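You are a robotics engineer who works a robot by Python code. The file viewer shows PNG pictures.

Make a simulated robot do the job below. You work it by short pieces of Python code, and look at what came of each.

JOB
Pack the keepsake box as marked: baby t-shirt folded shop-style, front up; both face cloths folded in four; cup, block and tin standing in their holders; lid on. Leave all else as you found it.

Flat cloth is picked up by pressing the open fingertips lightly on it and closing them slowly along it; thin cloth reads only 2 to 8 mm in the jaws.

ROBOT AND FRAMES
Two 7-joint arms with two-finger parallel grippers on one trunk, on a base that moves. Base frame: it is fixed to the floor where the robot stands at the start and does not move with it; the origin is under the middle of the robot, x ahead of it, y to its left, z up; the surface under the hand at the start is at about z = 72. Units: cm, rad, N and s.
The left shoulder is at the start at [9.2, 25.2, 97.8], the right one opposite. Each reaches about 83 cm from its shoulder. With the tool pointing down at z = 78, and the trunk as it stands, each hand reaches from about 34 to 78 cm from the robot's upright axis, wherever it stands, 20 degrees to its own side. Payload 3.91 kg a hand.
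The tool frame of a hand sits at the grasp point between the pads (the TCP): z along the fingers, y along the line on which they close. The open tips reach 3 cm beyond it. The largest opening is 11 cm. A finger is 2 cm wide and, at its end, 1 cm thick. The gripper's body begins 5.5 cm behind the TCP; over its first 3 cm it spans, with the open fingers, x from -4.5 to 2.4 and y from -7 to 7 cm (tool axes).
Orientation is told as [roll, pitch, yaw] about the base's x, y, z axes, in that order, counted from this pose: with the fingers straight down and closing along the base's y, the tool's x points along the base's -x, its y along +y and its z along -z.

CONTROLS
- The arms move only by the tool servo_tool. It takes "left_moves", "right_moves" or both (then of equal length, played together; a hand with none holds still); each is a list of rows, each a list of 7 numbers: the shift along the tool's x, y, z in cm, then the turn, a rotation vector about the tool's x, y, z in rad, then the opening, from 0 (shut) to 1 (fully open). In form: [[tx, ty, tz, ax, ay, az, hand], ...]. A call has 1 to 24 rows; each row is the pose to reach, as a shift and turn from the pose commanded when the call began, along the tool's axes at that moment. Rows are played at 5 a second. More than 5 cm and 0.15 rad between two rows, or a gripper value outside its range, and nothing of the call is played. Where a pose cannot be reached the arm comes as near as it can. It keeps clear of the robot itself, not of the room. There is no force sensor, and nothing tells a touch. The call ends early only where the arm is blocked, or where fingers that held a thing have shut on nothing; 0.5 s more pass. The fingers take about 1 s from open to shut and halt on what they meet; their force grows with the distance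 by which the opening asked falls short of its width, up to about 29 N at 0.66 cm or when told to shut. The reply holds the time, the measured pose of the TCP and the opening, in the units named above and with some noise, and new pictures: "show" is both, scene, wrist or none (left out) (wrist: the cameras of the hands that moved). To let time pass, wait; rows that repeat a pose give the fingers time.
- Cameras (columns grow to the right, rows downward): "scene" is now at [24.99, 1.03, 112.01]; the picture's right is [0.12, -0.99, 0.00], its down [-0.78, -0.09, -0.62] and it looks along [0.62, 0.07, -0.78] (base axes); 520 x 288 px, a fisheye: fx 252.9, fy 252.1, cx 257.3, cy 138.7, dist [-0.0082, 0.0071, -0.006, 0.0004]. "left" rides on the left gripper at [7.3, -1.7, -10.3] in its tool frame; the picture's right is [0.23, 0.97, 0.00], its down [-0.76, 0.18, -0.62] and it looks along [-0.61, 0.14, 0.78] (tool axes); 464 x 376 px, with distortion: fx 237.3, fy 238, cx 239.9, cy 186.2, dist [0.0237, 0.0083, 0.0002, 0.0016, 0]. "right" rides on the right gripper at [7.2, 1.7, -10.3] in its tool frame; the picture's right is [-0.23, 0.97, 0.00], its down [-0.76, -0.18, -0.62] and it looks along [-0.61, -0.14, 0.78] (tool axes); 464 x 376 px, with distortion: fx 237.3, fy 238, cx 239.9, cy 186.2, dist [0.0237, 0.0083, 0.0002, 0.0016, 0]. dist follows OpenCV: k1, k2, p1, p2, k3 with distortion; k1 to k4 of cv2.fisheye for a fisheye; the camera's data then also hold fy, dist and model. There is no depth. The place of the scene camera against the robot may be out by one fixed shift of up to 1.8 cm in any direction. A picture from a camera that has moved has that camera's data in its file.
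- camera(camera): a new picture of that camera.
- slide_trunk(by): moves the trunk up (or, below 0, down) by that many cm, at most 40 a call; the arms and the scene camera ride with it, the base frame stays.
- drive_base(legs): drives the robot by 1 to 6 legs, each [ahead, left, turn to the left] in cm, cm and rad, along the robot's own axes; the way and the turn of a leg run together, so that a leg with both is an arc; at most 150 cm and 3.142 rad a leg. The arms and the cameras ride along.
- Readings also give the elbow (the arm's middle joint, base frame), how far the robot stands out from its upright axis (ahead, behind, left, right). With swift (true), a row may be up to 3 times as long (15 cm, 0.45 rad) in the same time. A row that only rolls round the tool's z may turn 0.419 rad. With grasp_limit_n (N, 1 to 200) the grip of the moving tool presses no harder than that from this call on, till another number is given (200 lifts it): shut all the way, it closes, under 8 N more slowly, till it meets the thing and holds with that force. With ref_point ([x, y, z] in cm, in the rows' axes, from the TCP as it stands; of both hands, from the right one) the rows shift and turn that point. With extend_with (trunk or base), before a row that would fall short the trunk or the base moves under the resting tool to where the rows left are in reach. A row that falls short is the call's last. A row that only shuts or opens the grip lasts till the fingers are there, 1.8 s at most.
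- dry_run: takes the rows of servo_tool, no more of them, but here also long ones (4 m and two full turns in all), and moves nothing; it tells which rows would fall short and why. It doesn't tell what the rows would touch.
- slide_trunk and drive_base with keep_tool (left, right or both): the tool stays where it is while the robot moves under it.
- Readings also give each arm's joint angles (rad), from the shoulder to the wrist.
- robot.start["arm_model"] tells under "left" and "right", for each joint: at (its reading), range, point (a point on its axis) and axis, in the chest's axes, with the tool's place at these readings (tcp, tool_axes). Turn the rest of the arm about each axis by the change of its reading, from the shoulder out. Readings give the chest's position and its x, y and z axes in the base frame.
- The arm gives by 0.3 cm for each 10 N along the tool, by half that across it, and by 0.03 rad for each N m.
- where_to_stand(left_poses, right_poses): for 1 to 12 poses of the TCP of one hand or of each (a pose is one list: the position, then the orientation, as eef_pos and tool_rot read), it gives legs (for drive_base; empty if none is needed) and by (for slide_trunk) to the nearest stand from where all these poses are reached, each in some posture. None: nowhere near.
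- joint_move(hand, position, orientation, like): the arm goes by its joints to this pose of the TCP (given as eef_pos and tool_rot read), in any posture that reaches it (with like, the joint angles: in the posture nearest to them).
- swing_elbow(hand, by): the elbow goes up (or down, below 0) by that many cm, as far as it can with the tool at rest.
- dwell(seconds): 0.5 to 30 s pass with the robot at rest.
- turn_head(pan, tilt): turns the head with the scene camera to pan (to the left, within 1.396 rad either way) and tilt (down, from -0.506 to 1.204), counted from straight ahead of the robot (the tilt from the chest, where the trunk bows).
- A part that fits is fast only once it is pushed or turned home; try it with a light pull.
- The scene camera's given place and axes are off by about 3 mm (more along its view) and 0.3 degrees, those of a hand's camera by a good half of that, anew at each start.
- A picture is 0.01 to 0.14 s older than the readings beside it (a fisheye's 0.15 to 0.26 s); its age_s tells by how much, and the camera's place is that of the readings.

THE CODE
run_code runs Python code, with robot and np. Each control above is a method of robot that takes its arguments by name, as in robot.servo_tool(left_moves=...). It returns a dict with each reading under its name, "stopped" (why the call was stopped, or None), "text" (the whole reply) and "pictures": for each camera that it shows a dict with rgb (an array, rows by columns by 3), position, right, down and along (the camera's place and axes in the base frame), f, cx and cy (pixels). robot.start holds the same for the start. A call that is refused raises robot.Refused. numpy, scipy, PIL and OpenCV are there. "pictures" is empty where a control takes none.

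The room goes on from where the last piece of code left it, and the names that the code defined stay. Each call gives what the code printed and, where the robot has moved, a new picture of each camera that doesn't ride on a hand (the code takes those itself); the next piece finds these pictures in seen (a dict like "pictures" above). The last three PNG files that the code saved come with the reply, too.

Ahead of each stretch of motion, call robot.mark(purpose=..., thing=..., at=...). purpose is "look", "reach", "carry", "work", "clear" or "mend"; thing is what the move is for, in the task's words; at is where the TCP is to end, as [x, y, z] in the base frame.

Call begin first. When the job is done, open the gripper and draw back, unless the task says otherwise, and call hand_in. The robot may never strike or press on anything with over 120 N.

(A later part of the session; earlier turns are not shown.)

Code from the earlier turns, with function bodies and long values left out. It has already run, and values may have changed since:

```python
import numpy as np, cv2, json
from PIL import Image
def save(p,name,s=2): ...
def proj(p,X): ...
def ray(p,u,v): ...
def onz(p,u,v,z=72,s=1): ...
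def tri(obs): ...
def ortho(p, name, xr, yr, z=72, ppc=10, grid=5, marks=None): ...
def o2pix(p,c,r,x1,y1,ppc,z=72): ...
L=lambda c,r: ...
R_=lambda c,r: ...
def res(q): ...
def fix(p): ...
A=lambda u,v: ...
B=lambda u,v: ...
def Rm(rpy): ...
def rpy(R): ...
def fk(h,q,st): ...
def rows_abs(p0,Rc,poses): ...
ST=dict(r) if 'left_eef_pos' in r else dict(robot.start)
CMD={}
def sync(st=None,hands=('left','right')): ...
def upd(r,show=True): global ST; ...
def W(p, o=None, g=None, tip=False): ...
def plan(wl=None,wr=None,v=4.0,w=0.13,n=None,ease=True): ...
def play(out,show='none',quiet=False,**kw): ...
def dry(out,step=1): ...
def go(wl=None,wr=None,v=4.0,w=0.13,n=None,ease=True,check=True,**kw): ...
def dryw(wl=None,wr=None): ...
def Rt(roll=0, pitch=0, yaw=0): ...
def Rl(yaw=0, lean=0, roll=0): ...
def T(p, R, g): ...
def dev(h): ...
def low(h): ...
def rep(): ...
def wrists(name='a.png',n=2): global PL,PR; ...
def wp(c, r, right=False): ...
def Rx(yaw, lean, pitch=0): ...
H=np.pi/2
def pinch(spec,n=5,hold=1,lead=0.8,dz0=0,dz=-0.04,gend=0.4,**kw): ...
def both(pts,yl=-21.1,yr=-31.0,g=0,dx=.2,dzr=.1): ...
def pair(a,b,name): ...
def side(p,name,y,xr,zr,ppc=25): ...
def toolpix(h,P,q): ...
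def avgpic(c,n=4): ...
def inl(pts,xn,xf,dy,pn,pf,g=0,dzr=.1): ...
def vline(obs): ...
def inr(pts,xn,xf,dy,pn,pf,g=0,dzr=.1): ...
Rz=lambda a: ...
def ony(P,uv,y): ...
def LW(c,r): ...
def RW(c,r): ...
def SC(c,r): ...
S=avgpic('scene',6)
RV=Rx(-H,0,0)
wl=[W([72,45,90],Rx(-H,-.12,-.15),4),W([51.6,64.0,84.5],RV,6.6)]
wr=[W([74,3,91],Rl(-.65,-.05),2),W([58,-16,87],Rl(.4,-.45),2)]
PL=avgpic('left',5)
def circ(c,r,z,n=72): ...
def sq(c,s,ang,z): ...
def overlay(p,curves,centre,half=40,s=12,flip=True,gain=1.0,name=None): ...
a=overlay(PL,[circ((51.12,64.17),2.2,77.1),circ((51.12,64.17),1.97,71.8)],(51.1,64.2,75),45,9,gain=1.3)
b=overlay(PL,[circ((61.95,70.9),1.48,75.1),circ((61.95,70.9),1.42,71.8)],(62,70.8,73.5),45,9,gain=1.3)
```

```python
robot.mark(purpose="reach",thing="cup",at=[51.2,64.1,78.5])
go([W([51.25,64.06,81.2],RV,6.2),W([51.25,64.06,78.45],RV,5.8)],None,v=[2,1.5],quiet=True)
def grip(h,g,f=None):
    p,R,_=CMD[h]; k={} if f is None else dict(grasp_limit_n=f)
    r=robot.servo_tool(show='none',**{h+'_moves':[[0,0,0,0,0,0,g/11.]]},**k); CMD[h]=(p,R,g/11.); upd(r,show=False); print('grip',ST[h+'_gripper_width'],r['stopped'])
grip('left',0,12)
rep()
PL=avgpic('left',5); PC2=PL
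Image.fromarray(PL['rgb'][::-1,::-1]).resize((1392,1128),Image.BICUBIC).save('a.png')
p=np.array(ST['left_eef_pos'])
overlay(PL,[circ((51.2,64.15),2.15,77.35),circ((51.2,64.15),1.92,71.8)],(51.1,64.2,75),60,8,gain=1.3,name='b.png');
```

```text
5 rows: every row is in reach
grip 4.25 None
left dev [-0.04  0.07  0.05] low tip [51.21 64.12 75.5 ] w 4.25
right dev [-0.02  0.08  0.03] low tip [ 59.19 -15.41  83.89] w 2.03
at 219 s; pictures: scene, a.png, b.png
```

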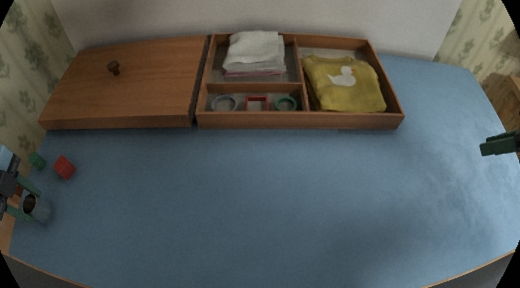

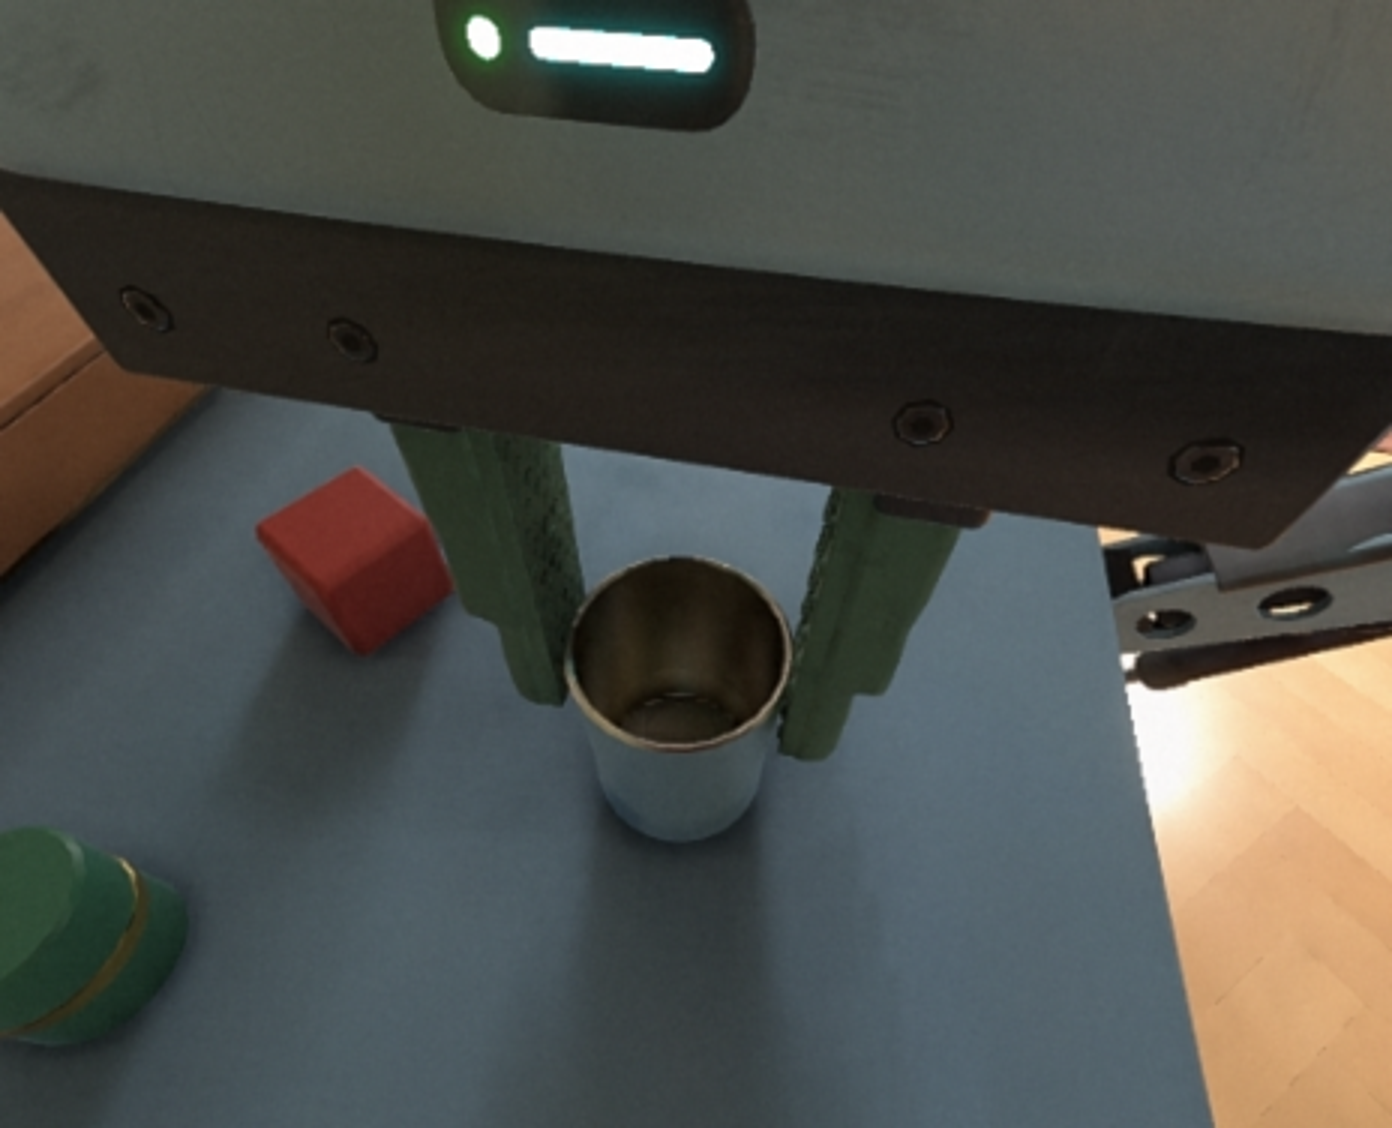

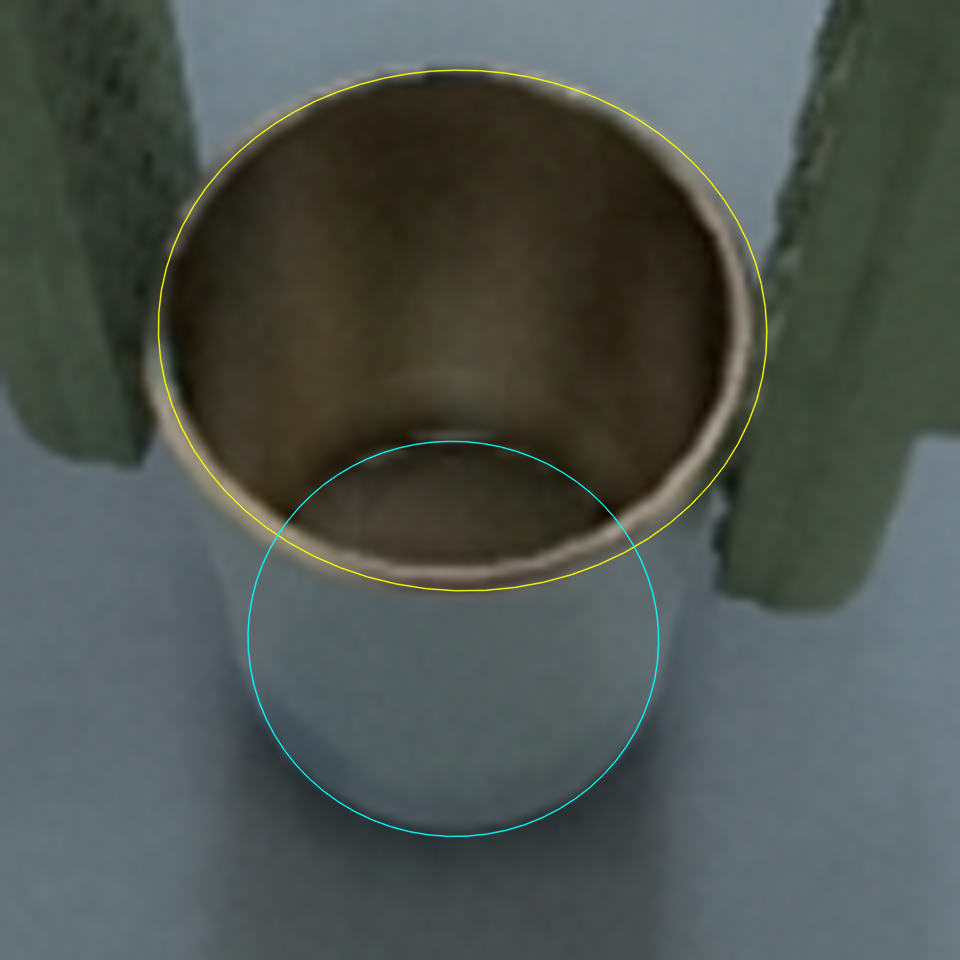

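```python
robot.mark(purpose="carry",thing="cup",at=[75.7,29.2,79.3])
go([W([51.6,63.5,82],RV,0),W([57,55,86],RV,0),W([73.5,32,86],RV,0),W([75.7,29.15,84],RV,0),W([75.7,29.15,81.6],RV,0)],None,v=[2,3.5,4.5,2.2,1.3])
rep()
PL=avgpic('left',6); PC3=PL
Image.fromarray(PL['rgb'][::-1,::-1]).resize((1392,1128),Image.BICUBIC).save('a.png')
p=np.array(ST['left_eef_pos'])
c=p[:2]+[.05,.03]
overlay(PL,[circ(c,2.15,p[2]-1.15),circ(c,1.92,p[2]-6.7),circ((75.75,29.2),2.1,73.7),circ((75.75,29.2),2.55,73.7)],(75.7,29.2,76),60,8,gain=1.6,name='b.png');
```

```text
17 rows: every row is in reach
t 223.1 stopped None
  left [75.64, 29.21, 81.63] [0.004, 0.003, -1.567] w 4.25 q [2.232, 0.342, -1.515, 1.508, 1.58, -1.635, -0.4] el [60.8, 56.19, 98.69]
  right [57.94, -15.94, 87.01] [-0.003, -0.454, 0.403] w 2.03 q [2.611, 1.758, -1.679, 2.423, -1.532, 1.375, -2.857] el [25.4, -35.7, 96.39]
  ["left joints allow a turn about the tool's z of: [2.443, -3.316]", 'robot x, y, heading: [18.95, 22.74, 0.002]', 'chest position: [26.79, 22.69, 99.09]']
left dev [-0.06  0.06  0.03] low tip [75.65 29.22 78.62] w 4.25
right dev [-0.06  0.06  0.01] low tip [ 59.15 -15.43  83.87] w 2.03
at 223 s; pictures: scene, a.png, b.png
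```

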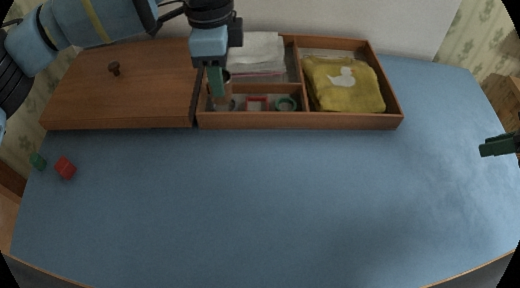

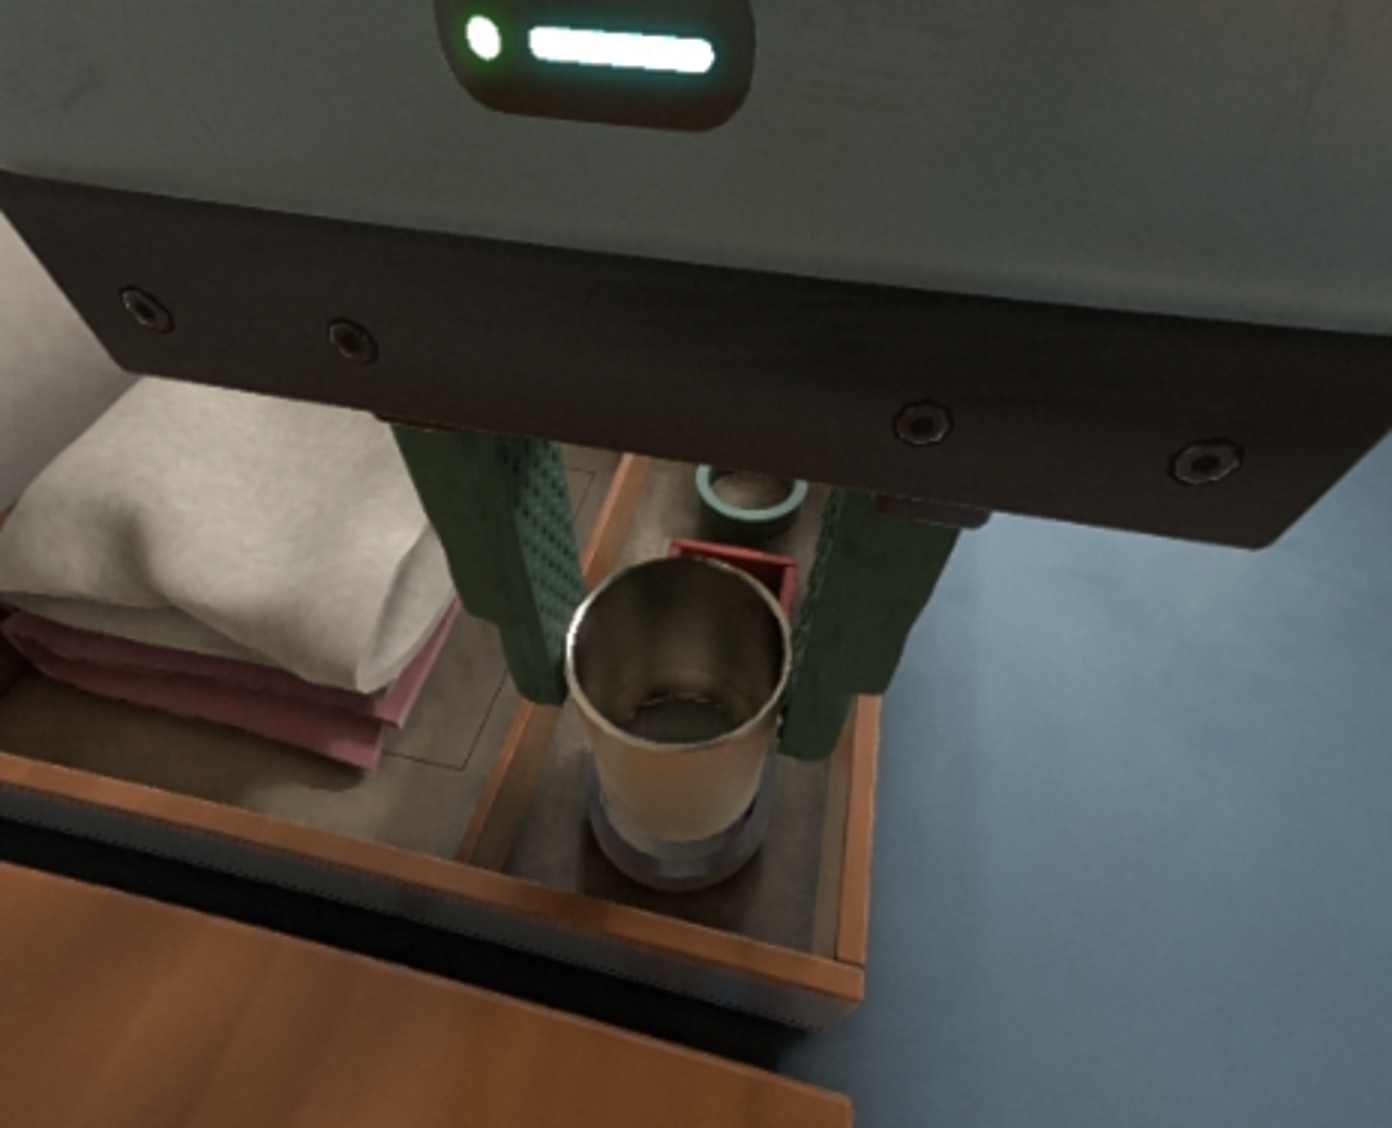

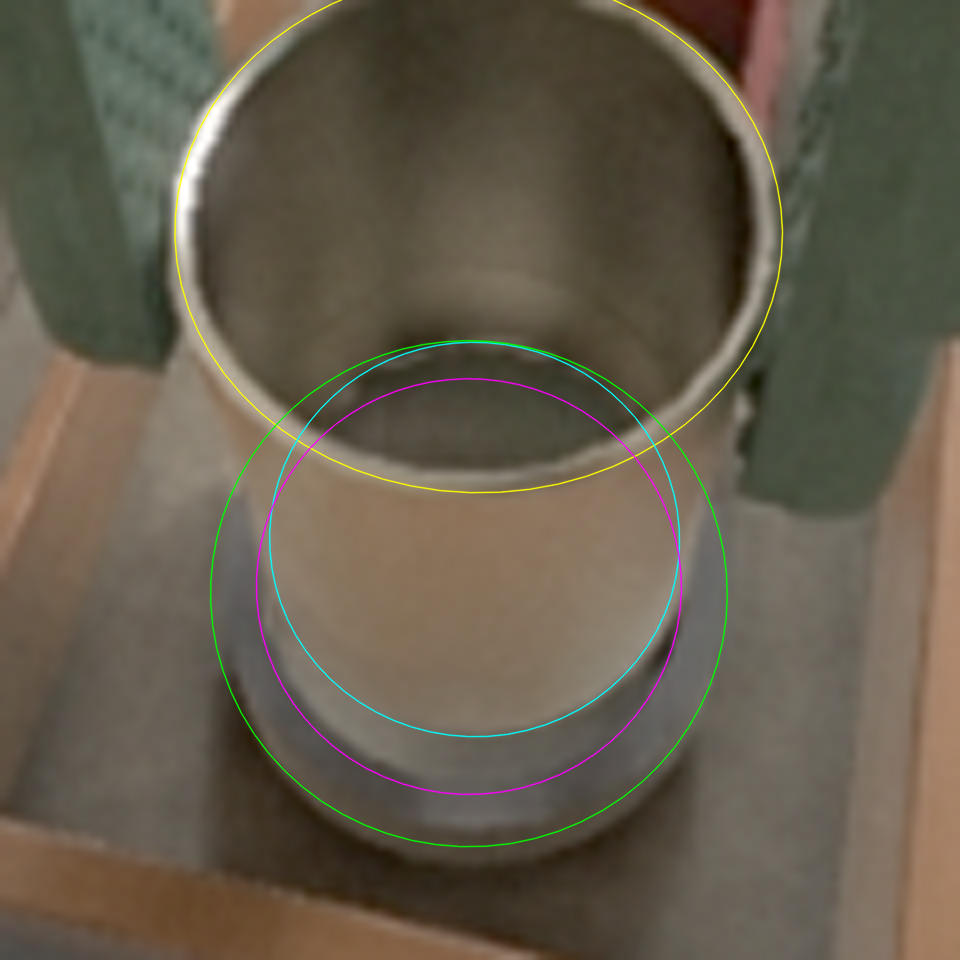

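```python
go([W([75.72,29.0,80.8],RV,0),W([75.72,29.0,79.35],RV,0)],None,v=[.5,.4],quiet=True)
rep()
PL=avgpic('left',6); PC4=PL
p=np.array(ST['left_eef_pos'])
c=p[:2]+[.05,.03]
overlay(PL,[circ(c,2.15,p[2]-1.15),circ(c,1.92,p[2]-6.7),circ((75.71,29.08),2.1,73.7),circ((75.71,29.08),2.52,73.7)],(75.7,29.2,76),60,8,gain=1.6,name='b.png');
S=avgpic('scene',6)
Image.fromarray(S['rgb'][60:130,190:310]).resize((1200,700),Image.BICUBIC).save('s.png')
```

```text
7 rows: every row is in reach
left dev [-0.07  0.08  0.01] low tip [75.66 29.09 76.35] w 4.25
right dev [-0.06  0.06  0.01] low tip [ 59.15 -15.43  83.87] w 2.03
at 225 s; pictures: scene, b.png, s.png
```

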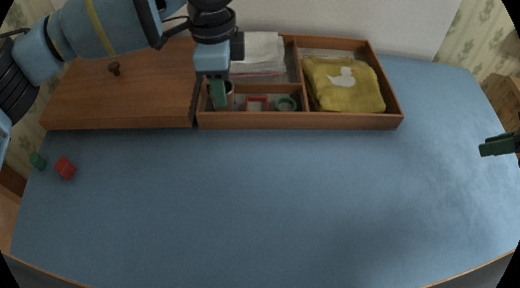

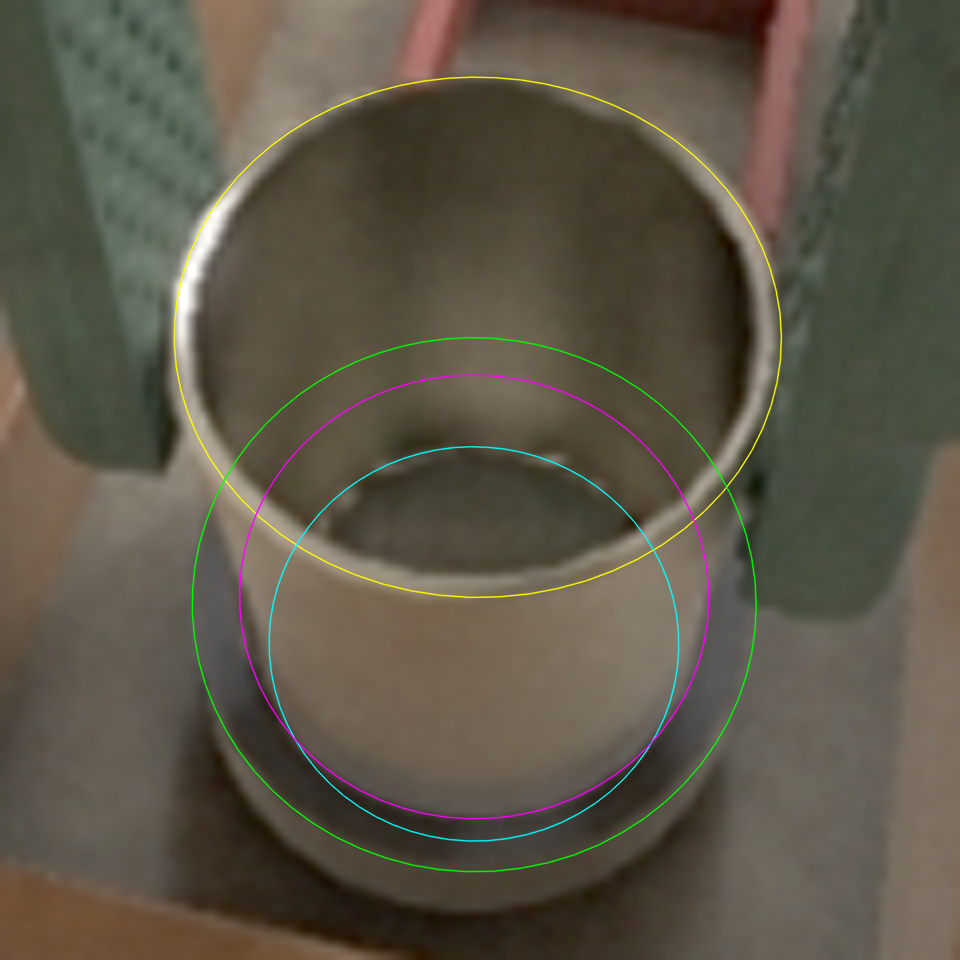

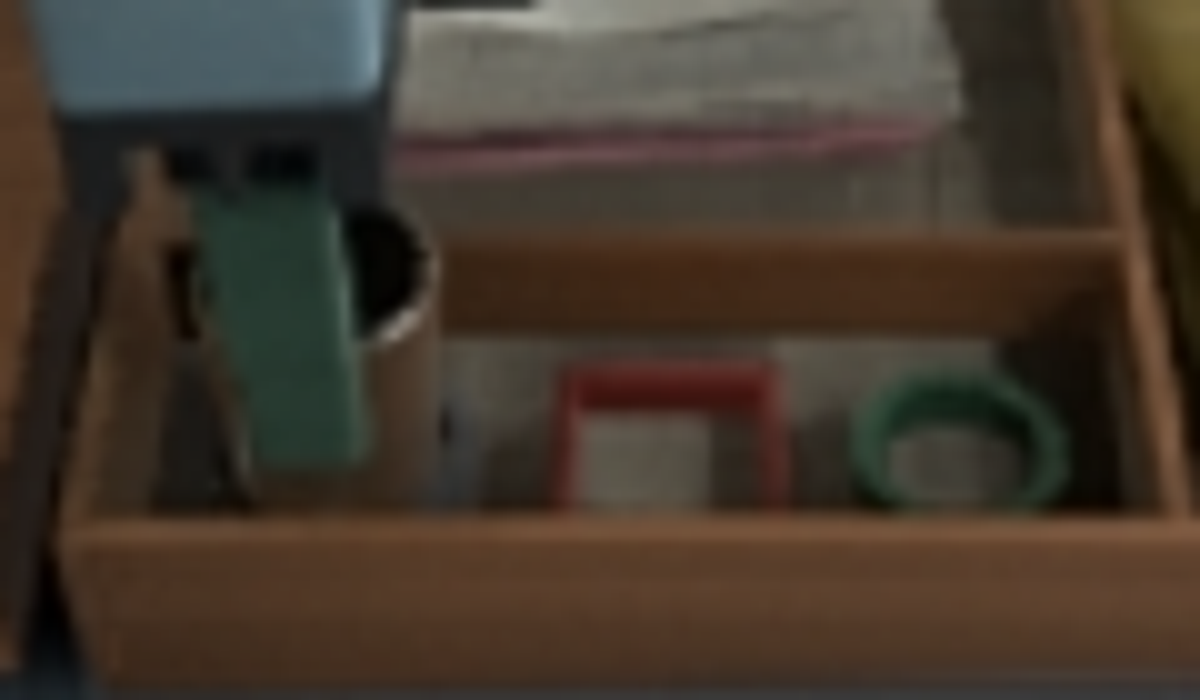

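```python
go([W([75.72,29.0,79.12],RV,0)],None,v=.4,quiet=True,ease=False)
print(dev('left'))
robot.mark(purpose="clear",thing="cup",at=[75.7,29,84])
grip('left',5.2)
RB=Rx(-H-.47,0,0)
out=plan([W([75.7,29.0,83.2],RV,5.2)],None,v=1.8); play(out,quiet=True)
PL=avgpic('left',5); PC5=PL
robot.mark(purpose="reach",thing="block",at=[61.1,61,76.4])
go([W([72,37,85],Rx(-H-.12,0,0),5.2),W([62.5,58,83],Rx(-H-.43,0,0),5.2),W([61.15,60.95,80.2],RB,5.2)],None,v=[4,4.5,2])
PL=avgpic('left',5); PB1=PL
Image.fromarray(PC5['rgb'][::-1,::-1]).resize((1392,1128),Image.BICUBIC).save('a.png')
overlay(PL,[sq((61.1,61.0),3.15,-.47,74.95),sq((61.1,61.0),3.15,-.47,71.8)],(61,61,73.5),50,10,gain=1.3,name='b.png');
```

```text
1 rows: every row is in reach
[-0.08  0.08  0.09]
grip 5.26 None
12 rows: every row is in reach
t 230.0 stopped None
  left [61.09, 61.04, 80.25] [0.0, -0.003, -2.04] w 5.26 q [2.162, 1.405, -1.47, 2.169, 1.595, -1.616, -1.272] el [37.0, 80.21, 97.8]
  right [57.93, -15.94, 87.02] [-0.003, -0.454, 0.403] w 2.03 q [2.611, 1.758, -1.679, 2.423, -1.532, 1.375, -2.857] el [25.39, -35.79, 96.42]
  ["left joints allow a turn about the tool's z of: [1.745, -4.189]", 'robot x, y, heading: [18.95, 22.74, 0.002]', 'chest position: [26.77, 22.69, 99.09]']
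at 230 s; pictures: scene, a.png, b.png
```

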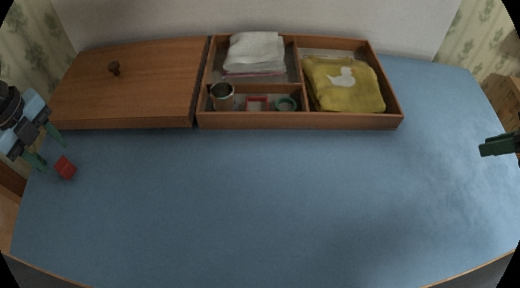

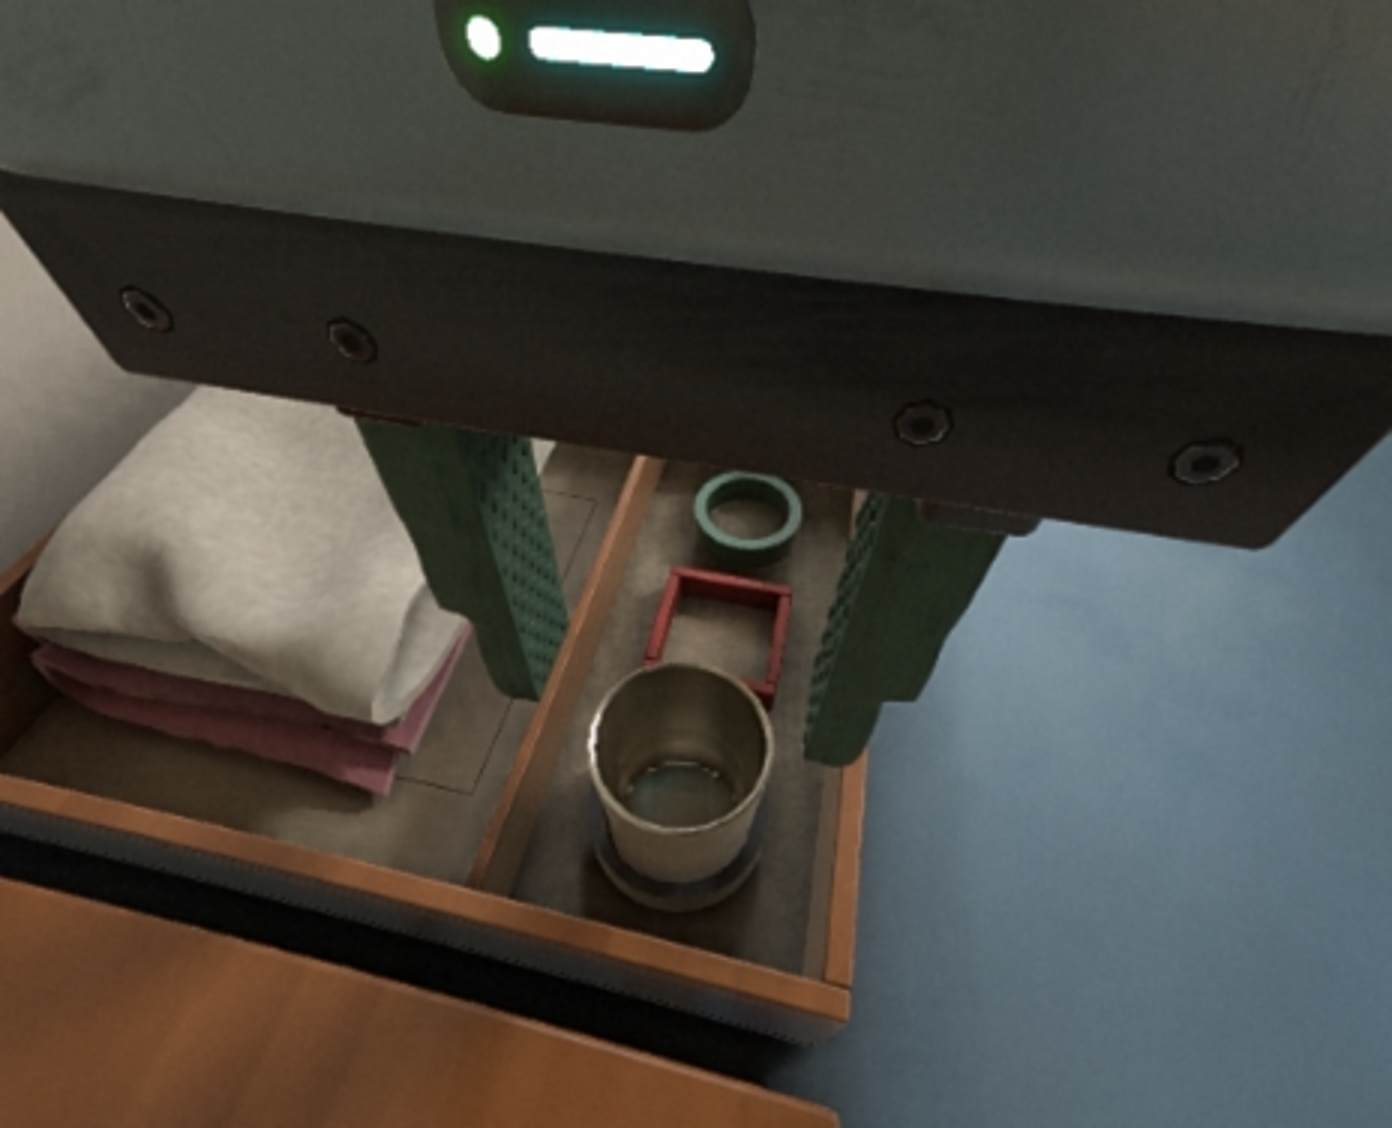

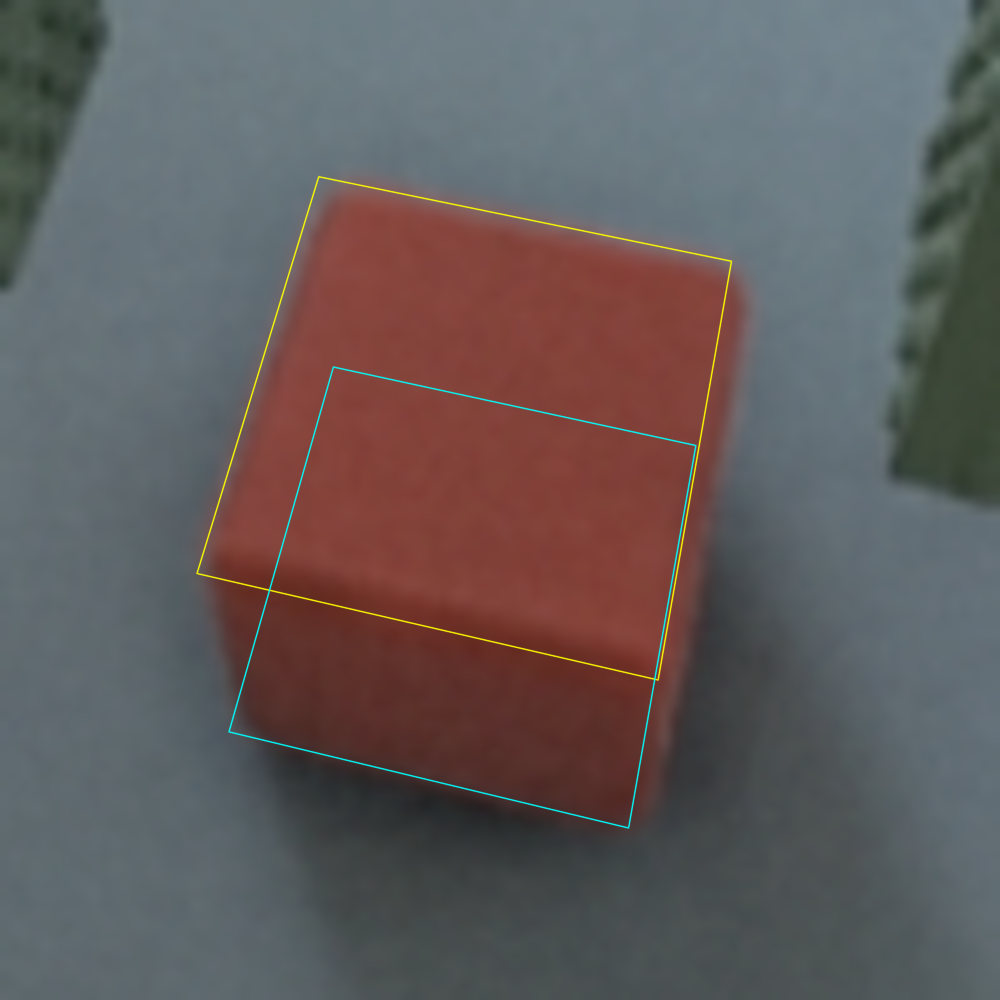

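```python
go([W([61.08,60.97,78.3],RB,5.0),W([61.08,60.97,76.35],RB,4.7)],None,v=[1.5,1.2],quiet=True)
grip('left',0,14)
rep()
PL=avgpic('left',5); PB2=PL
p=np.array(ST['left_eef_pos'])
overlay(PL,[sq(p[:2],3.2,-.47,75.0),sq(p[:2],3.2,-.47,71.8)],(61,61,73.5),50,10,gain=1.3,name='b.png');
overlay(PC5,[sq((75.7,22.95),3.5,0,73.7),sq((75.7,22.95),4.15,0,73.7),circ((75.7,17.5),1.6,73.7),circ((75.7,17.5),2.05,73.7)],(75.7,20.5,73.7),45,12,gain=1.5,name='a.png');
```

```text
4 rows: every row is in reach
grip 3.24 None
left dev [-0.04  0.04  0.05] low tip [61.03 61.   73.39] w 3.24
right dev [-0.07  0.06  0.01] low tip [ 59.14 -15.43  83.87] w 2.03
at 233 s; pictures: scene, b.png, a.png
```

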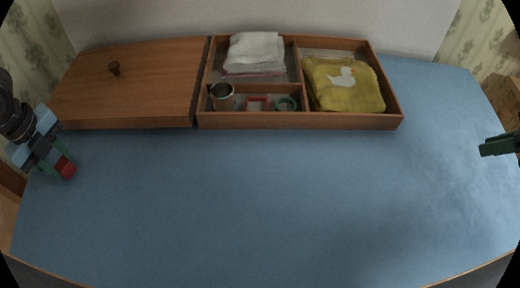

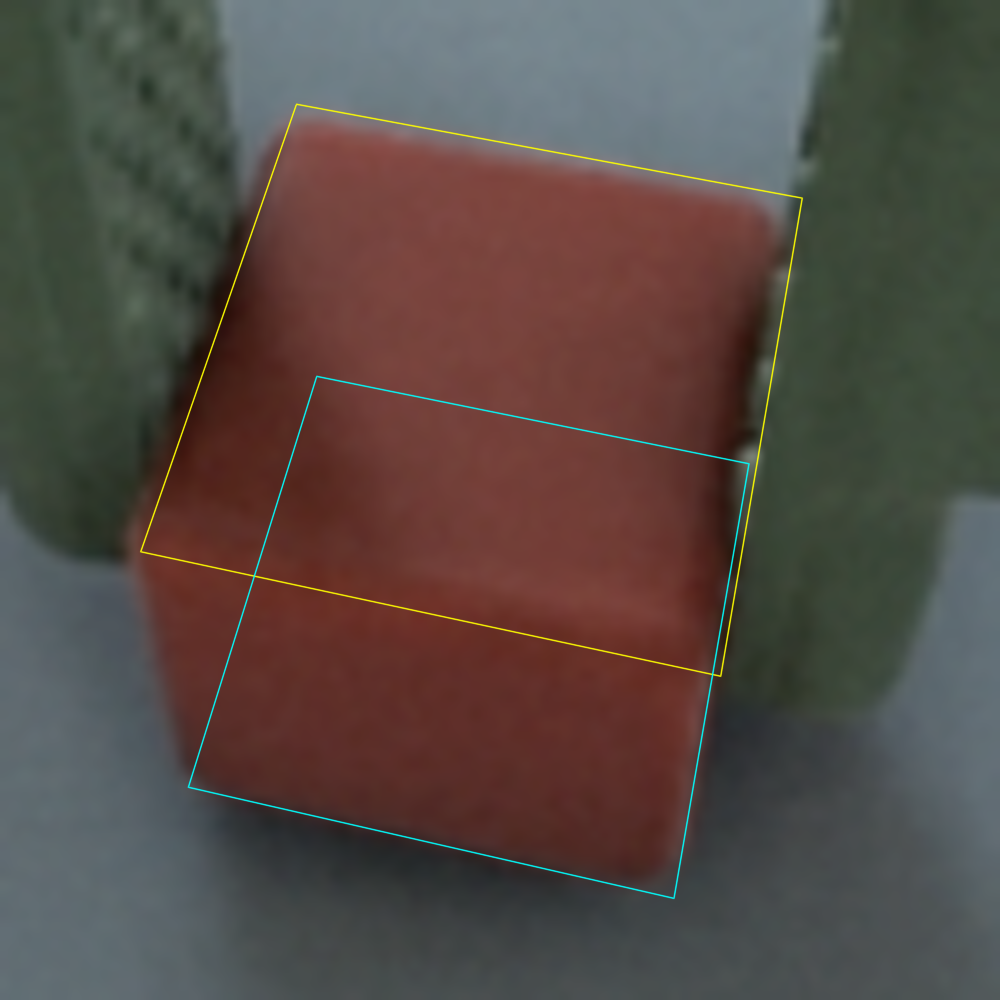

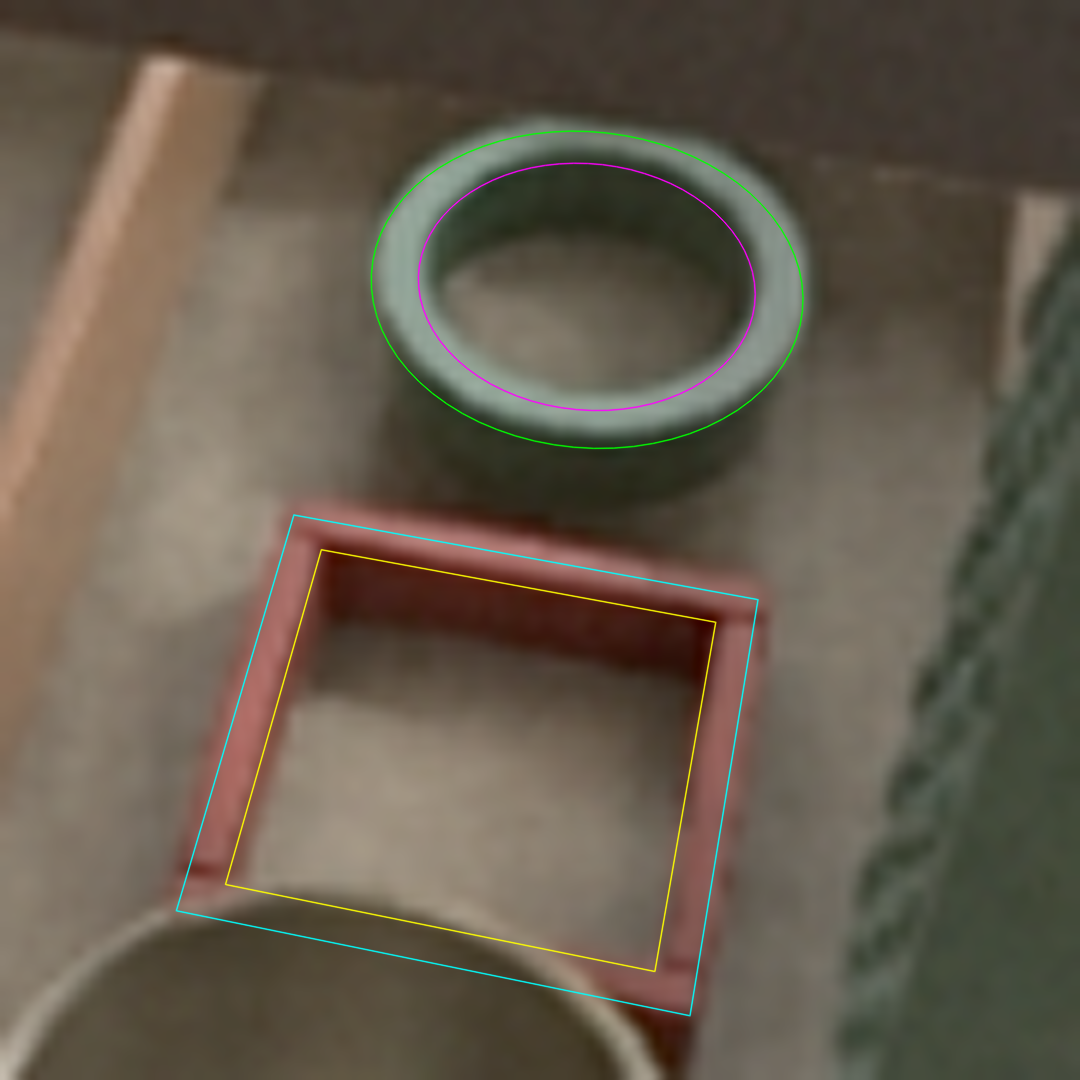

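```python
robot.mark(purpose="carry",thing="block",at=[75.7,22.9,77.1])
go([W([61.4,60,80],RB,0),W([64,50,83.5],Rx(-H-.35,0,0),0),W([73,26,84],Rx(-H-.03,0,0),0),W([75.7,22.85,82.3],RV,0),W([75.7,22.85,79.5],RV,0)],None,v=[2,3.5,4.5,2.2,1.3])
rep()
PL=avgpic('left',6); PB3=PL
p=np.array(ST['left_eef_pos'])
c=p[:2]+[.07,0]
overlay(PL,[sq(c,3.2,0,p[2]-1.4),sq(c,3.2,0,p[2]-4.6),sq((75.7,22.92),3.5,0,73.85),sq((75.7,22.92),4.2,0,73.85)],(75.7,22.9,75.5),55,10,gain=1.6,name='b.png');
```

```text
17 rows: every row is in reach
t 236.2 stopped None
  left [75.67, 22.88, 79.6] [0.002, -0.005, -1.574] w 3.24 q [2.217, 0.171, -1.553, 1.372, 1.569, -1.583, -0.372] el [61.78, 50.6, 98.01]
  right [57.94, -15.94, 87.03] [-0.003, -0.454, 0.403] w 2.03 q [2.611, 1.758, -1.679, 2.423, -1.532, 1.375, -2.857] el [25.39, -35.79, 96.42]
  ["left joints allow a turn about the tool's z of: [2.618, -3.316]", 'robot x, y, heading: [18.95, 22.74, 0.002]', 'chest position: [26.78, 22.69, 99.09]']
left dev [-0.03  0.03  0.1 ] low tip [75.68 22.86 76.59] w 3.24
right dev [-0.06  0.06  0.03] low tip [ 59.15 -15.43  83.89] w 2.03
at 236 s; pictures: scene, b.png
```

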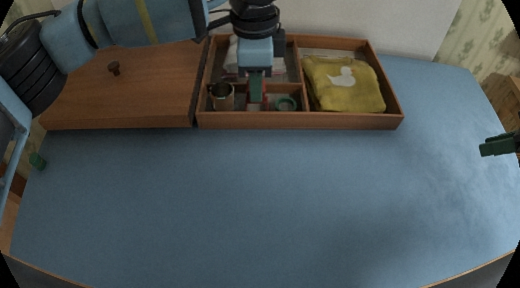

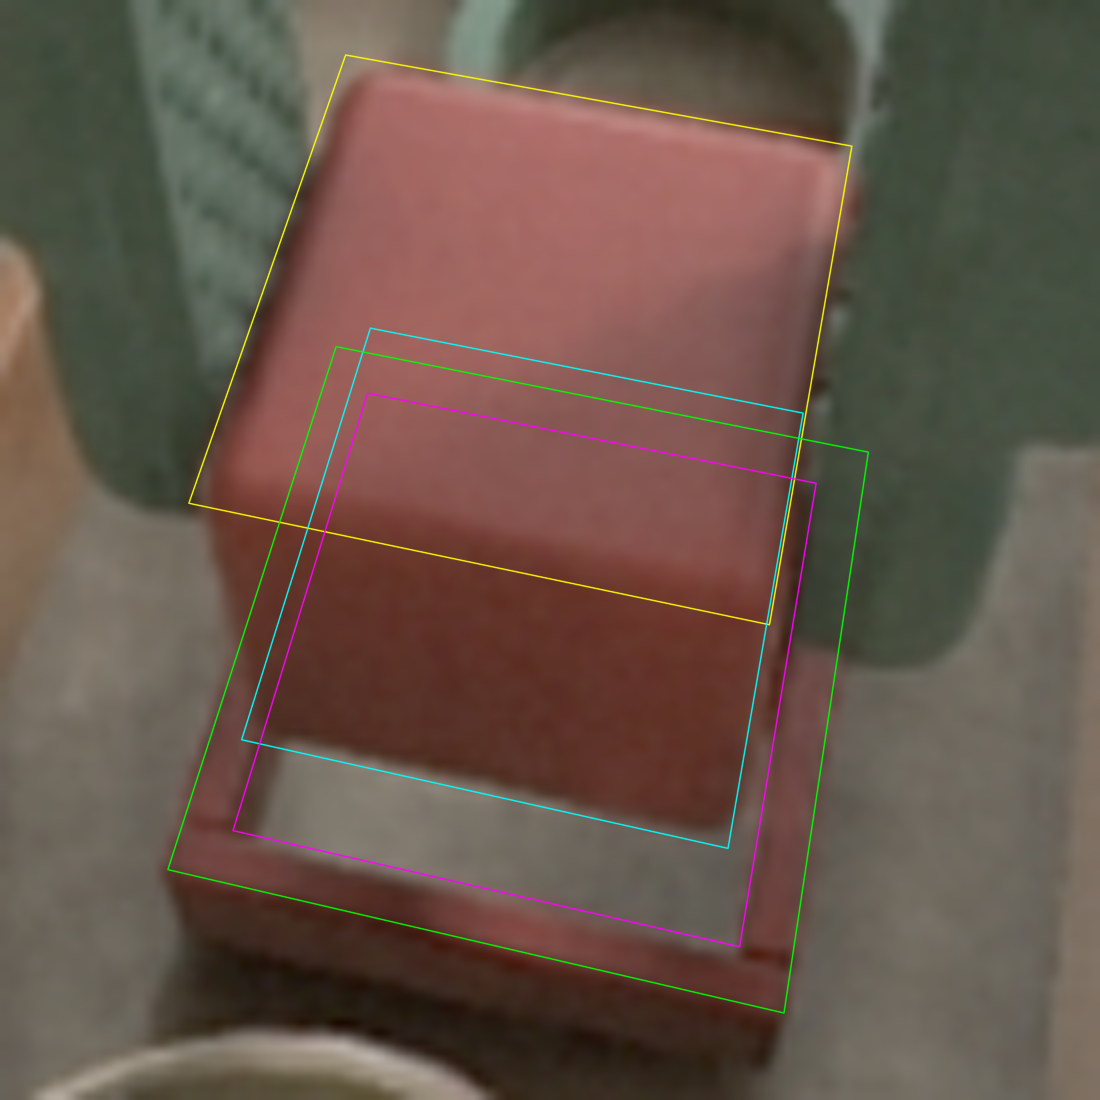

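```python
go([W([75.75,22.86,78.7],RV,0),W([75.75,22.86,77.1],RV,0)],None,v=[.5,.4],quiet=True)
rep()
PL=avgpic('left',6); PB4=PL
p=np.array(ST['left_eef_pos'])
c=p[:2]+[.0,0]
overlay(PL,[sq(c,3.2,0,p[2]-1.4),sq(c,3.2,0,p[2]-4.6),sq((75.7,22.92),3.5,0,73.85),sq((75.7,22.92),4.2,0,73.85)],(75.7,22.9,74.5),55,10,gain=1.6,name='b.png');
```

```text
7 rows: every row is in reach
left dev [-0.05 -0.17  0.55] low tip [75.71 22.66 74.63] w 3.24
right dev [-0.11  0.02 -0.03] low tip [ 59.1  -15.47  83.83] w 2.03
at 238 s; pictures: scene, b.png
```

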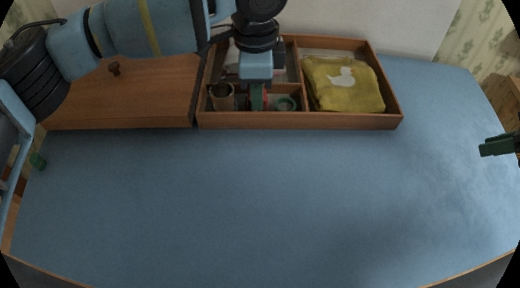

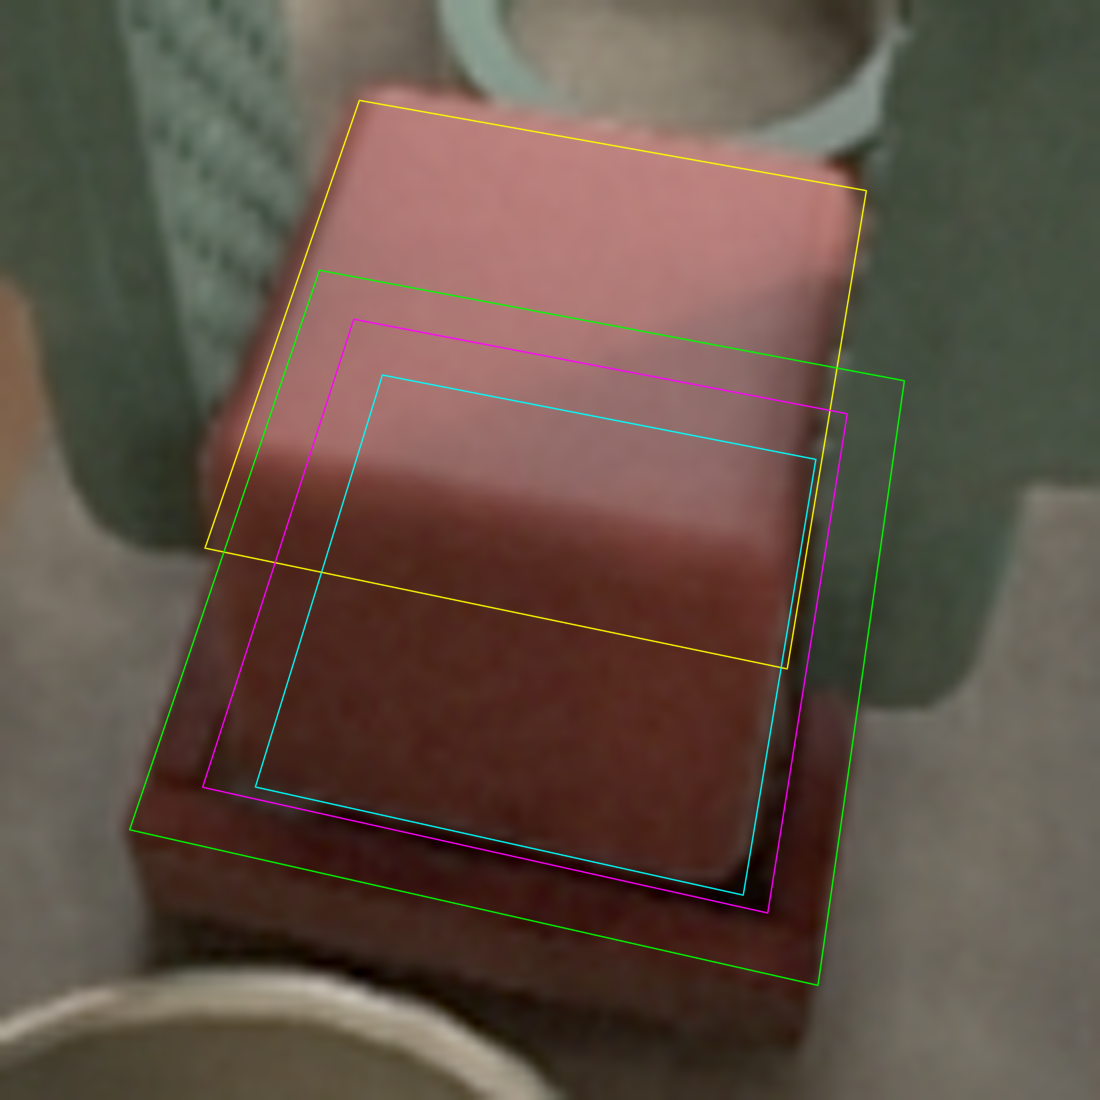

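```python
print(ST['left_eef_pos'],ST['left_tool_rot'])
def unov(p,centre,half,s,c,r):
    u,v=proj(p,np.array(centre,float)); u0=int(np.clip(u-half,0,p['rgb'].shape[1]-2*half)); v0=int(np.clip(v-half,0,p['rgb'].shape[0]-2*half))
    n=2*half*s; return u0+(n-1-c+.5)/s-.5, v0+(n-1-r+.5)/s-.5
a=overlay(PB3,[],(75.7,22.9,75.5),55,8,gain=2.0); b=overlay(PB4,[],(75.7,22.9,74.5),55,8,gain=2.2)
Image.fromarray(np.hstack([a,b])).save('a.png')
S=avgpic('scene',8)
im=S['rgb'][70:125,215:305]; im=(255*(im/255.)**.6).astype(np.uint8)
Image.fromarray(im).resize((1440,880),Image.BICUBIC).save('s.png')
for nm,(c,r) in dict(nearbotL=(250,775),nearbotR=(745,880)).items():
    for z in (73.3,73.85): print(nm,z,onz(PB4,*unov(PB4,(75.7,22.9,74.5),55,10,c,r),z).round(2))
for nm,(c,r) in dict(neartopL=(200,470),neartopR=(790,570),fartopL=(365,78),fartopR=(872,170)).items():
    for z in (76.5,77.05): print(nm,z,onz(PB4,*unov(PB4,(75.7,22.9,74.5),55,10,c,r),z).round(2))
```

```text
[75.7, 22.69, 77.65] [0.005, -0.01, -1.576]
nearbotL 73.3 [77.3  24.32 73.3 ]
nearbotL 73.85 [77.19 24.53 73.85]
nearbotR 73.3 [74.1  24.29 73.3 ]
nearbotR 73.85 [74.11 24.51 73.85]
neartopL 76.5 [77.4  23.97 76.5 ]
neartopL 77.05 [77.25 24.26 77.05]
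neartopR 76.5 [74.17 23.86 76.5 ]
neartopR 77.05 [74.17 24.15 77.05]
fartopL 76.5 [77.24 21.11 76.5 ]
fartopL 77.05 [77.1  21.54 77.05]
fartopR 76.5 [74.09 21.12 76.5 ]
fartopR 77.05 [74.1  21.55 77.05]
at 238 s; pictures: a.png, s.png
```

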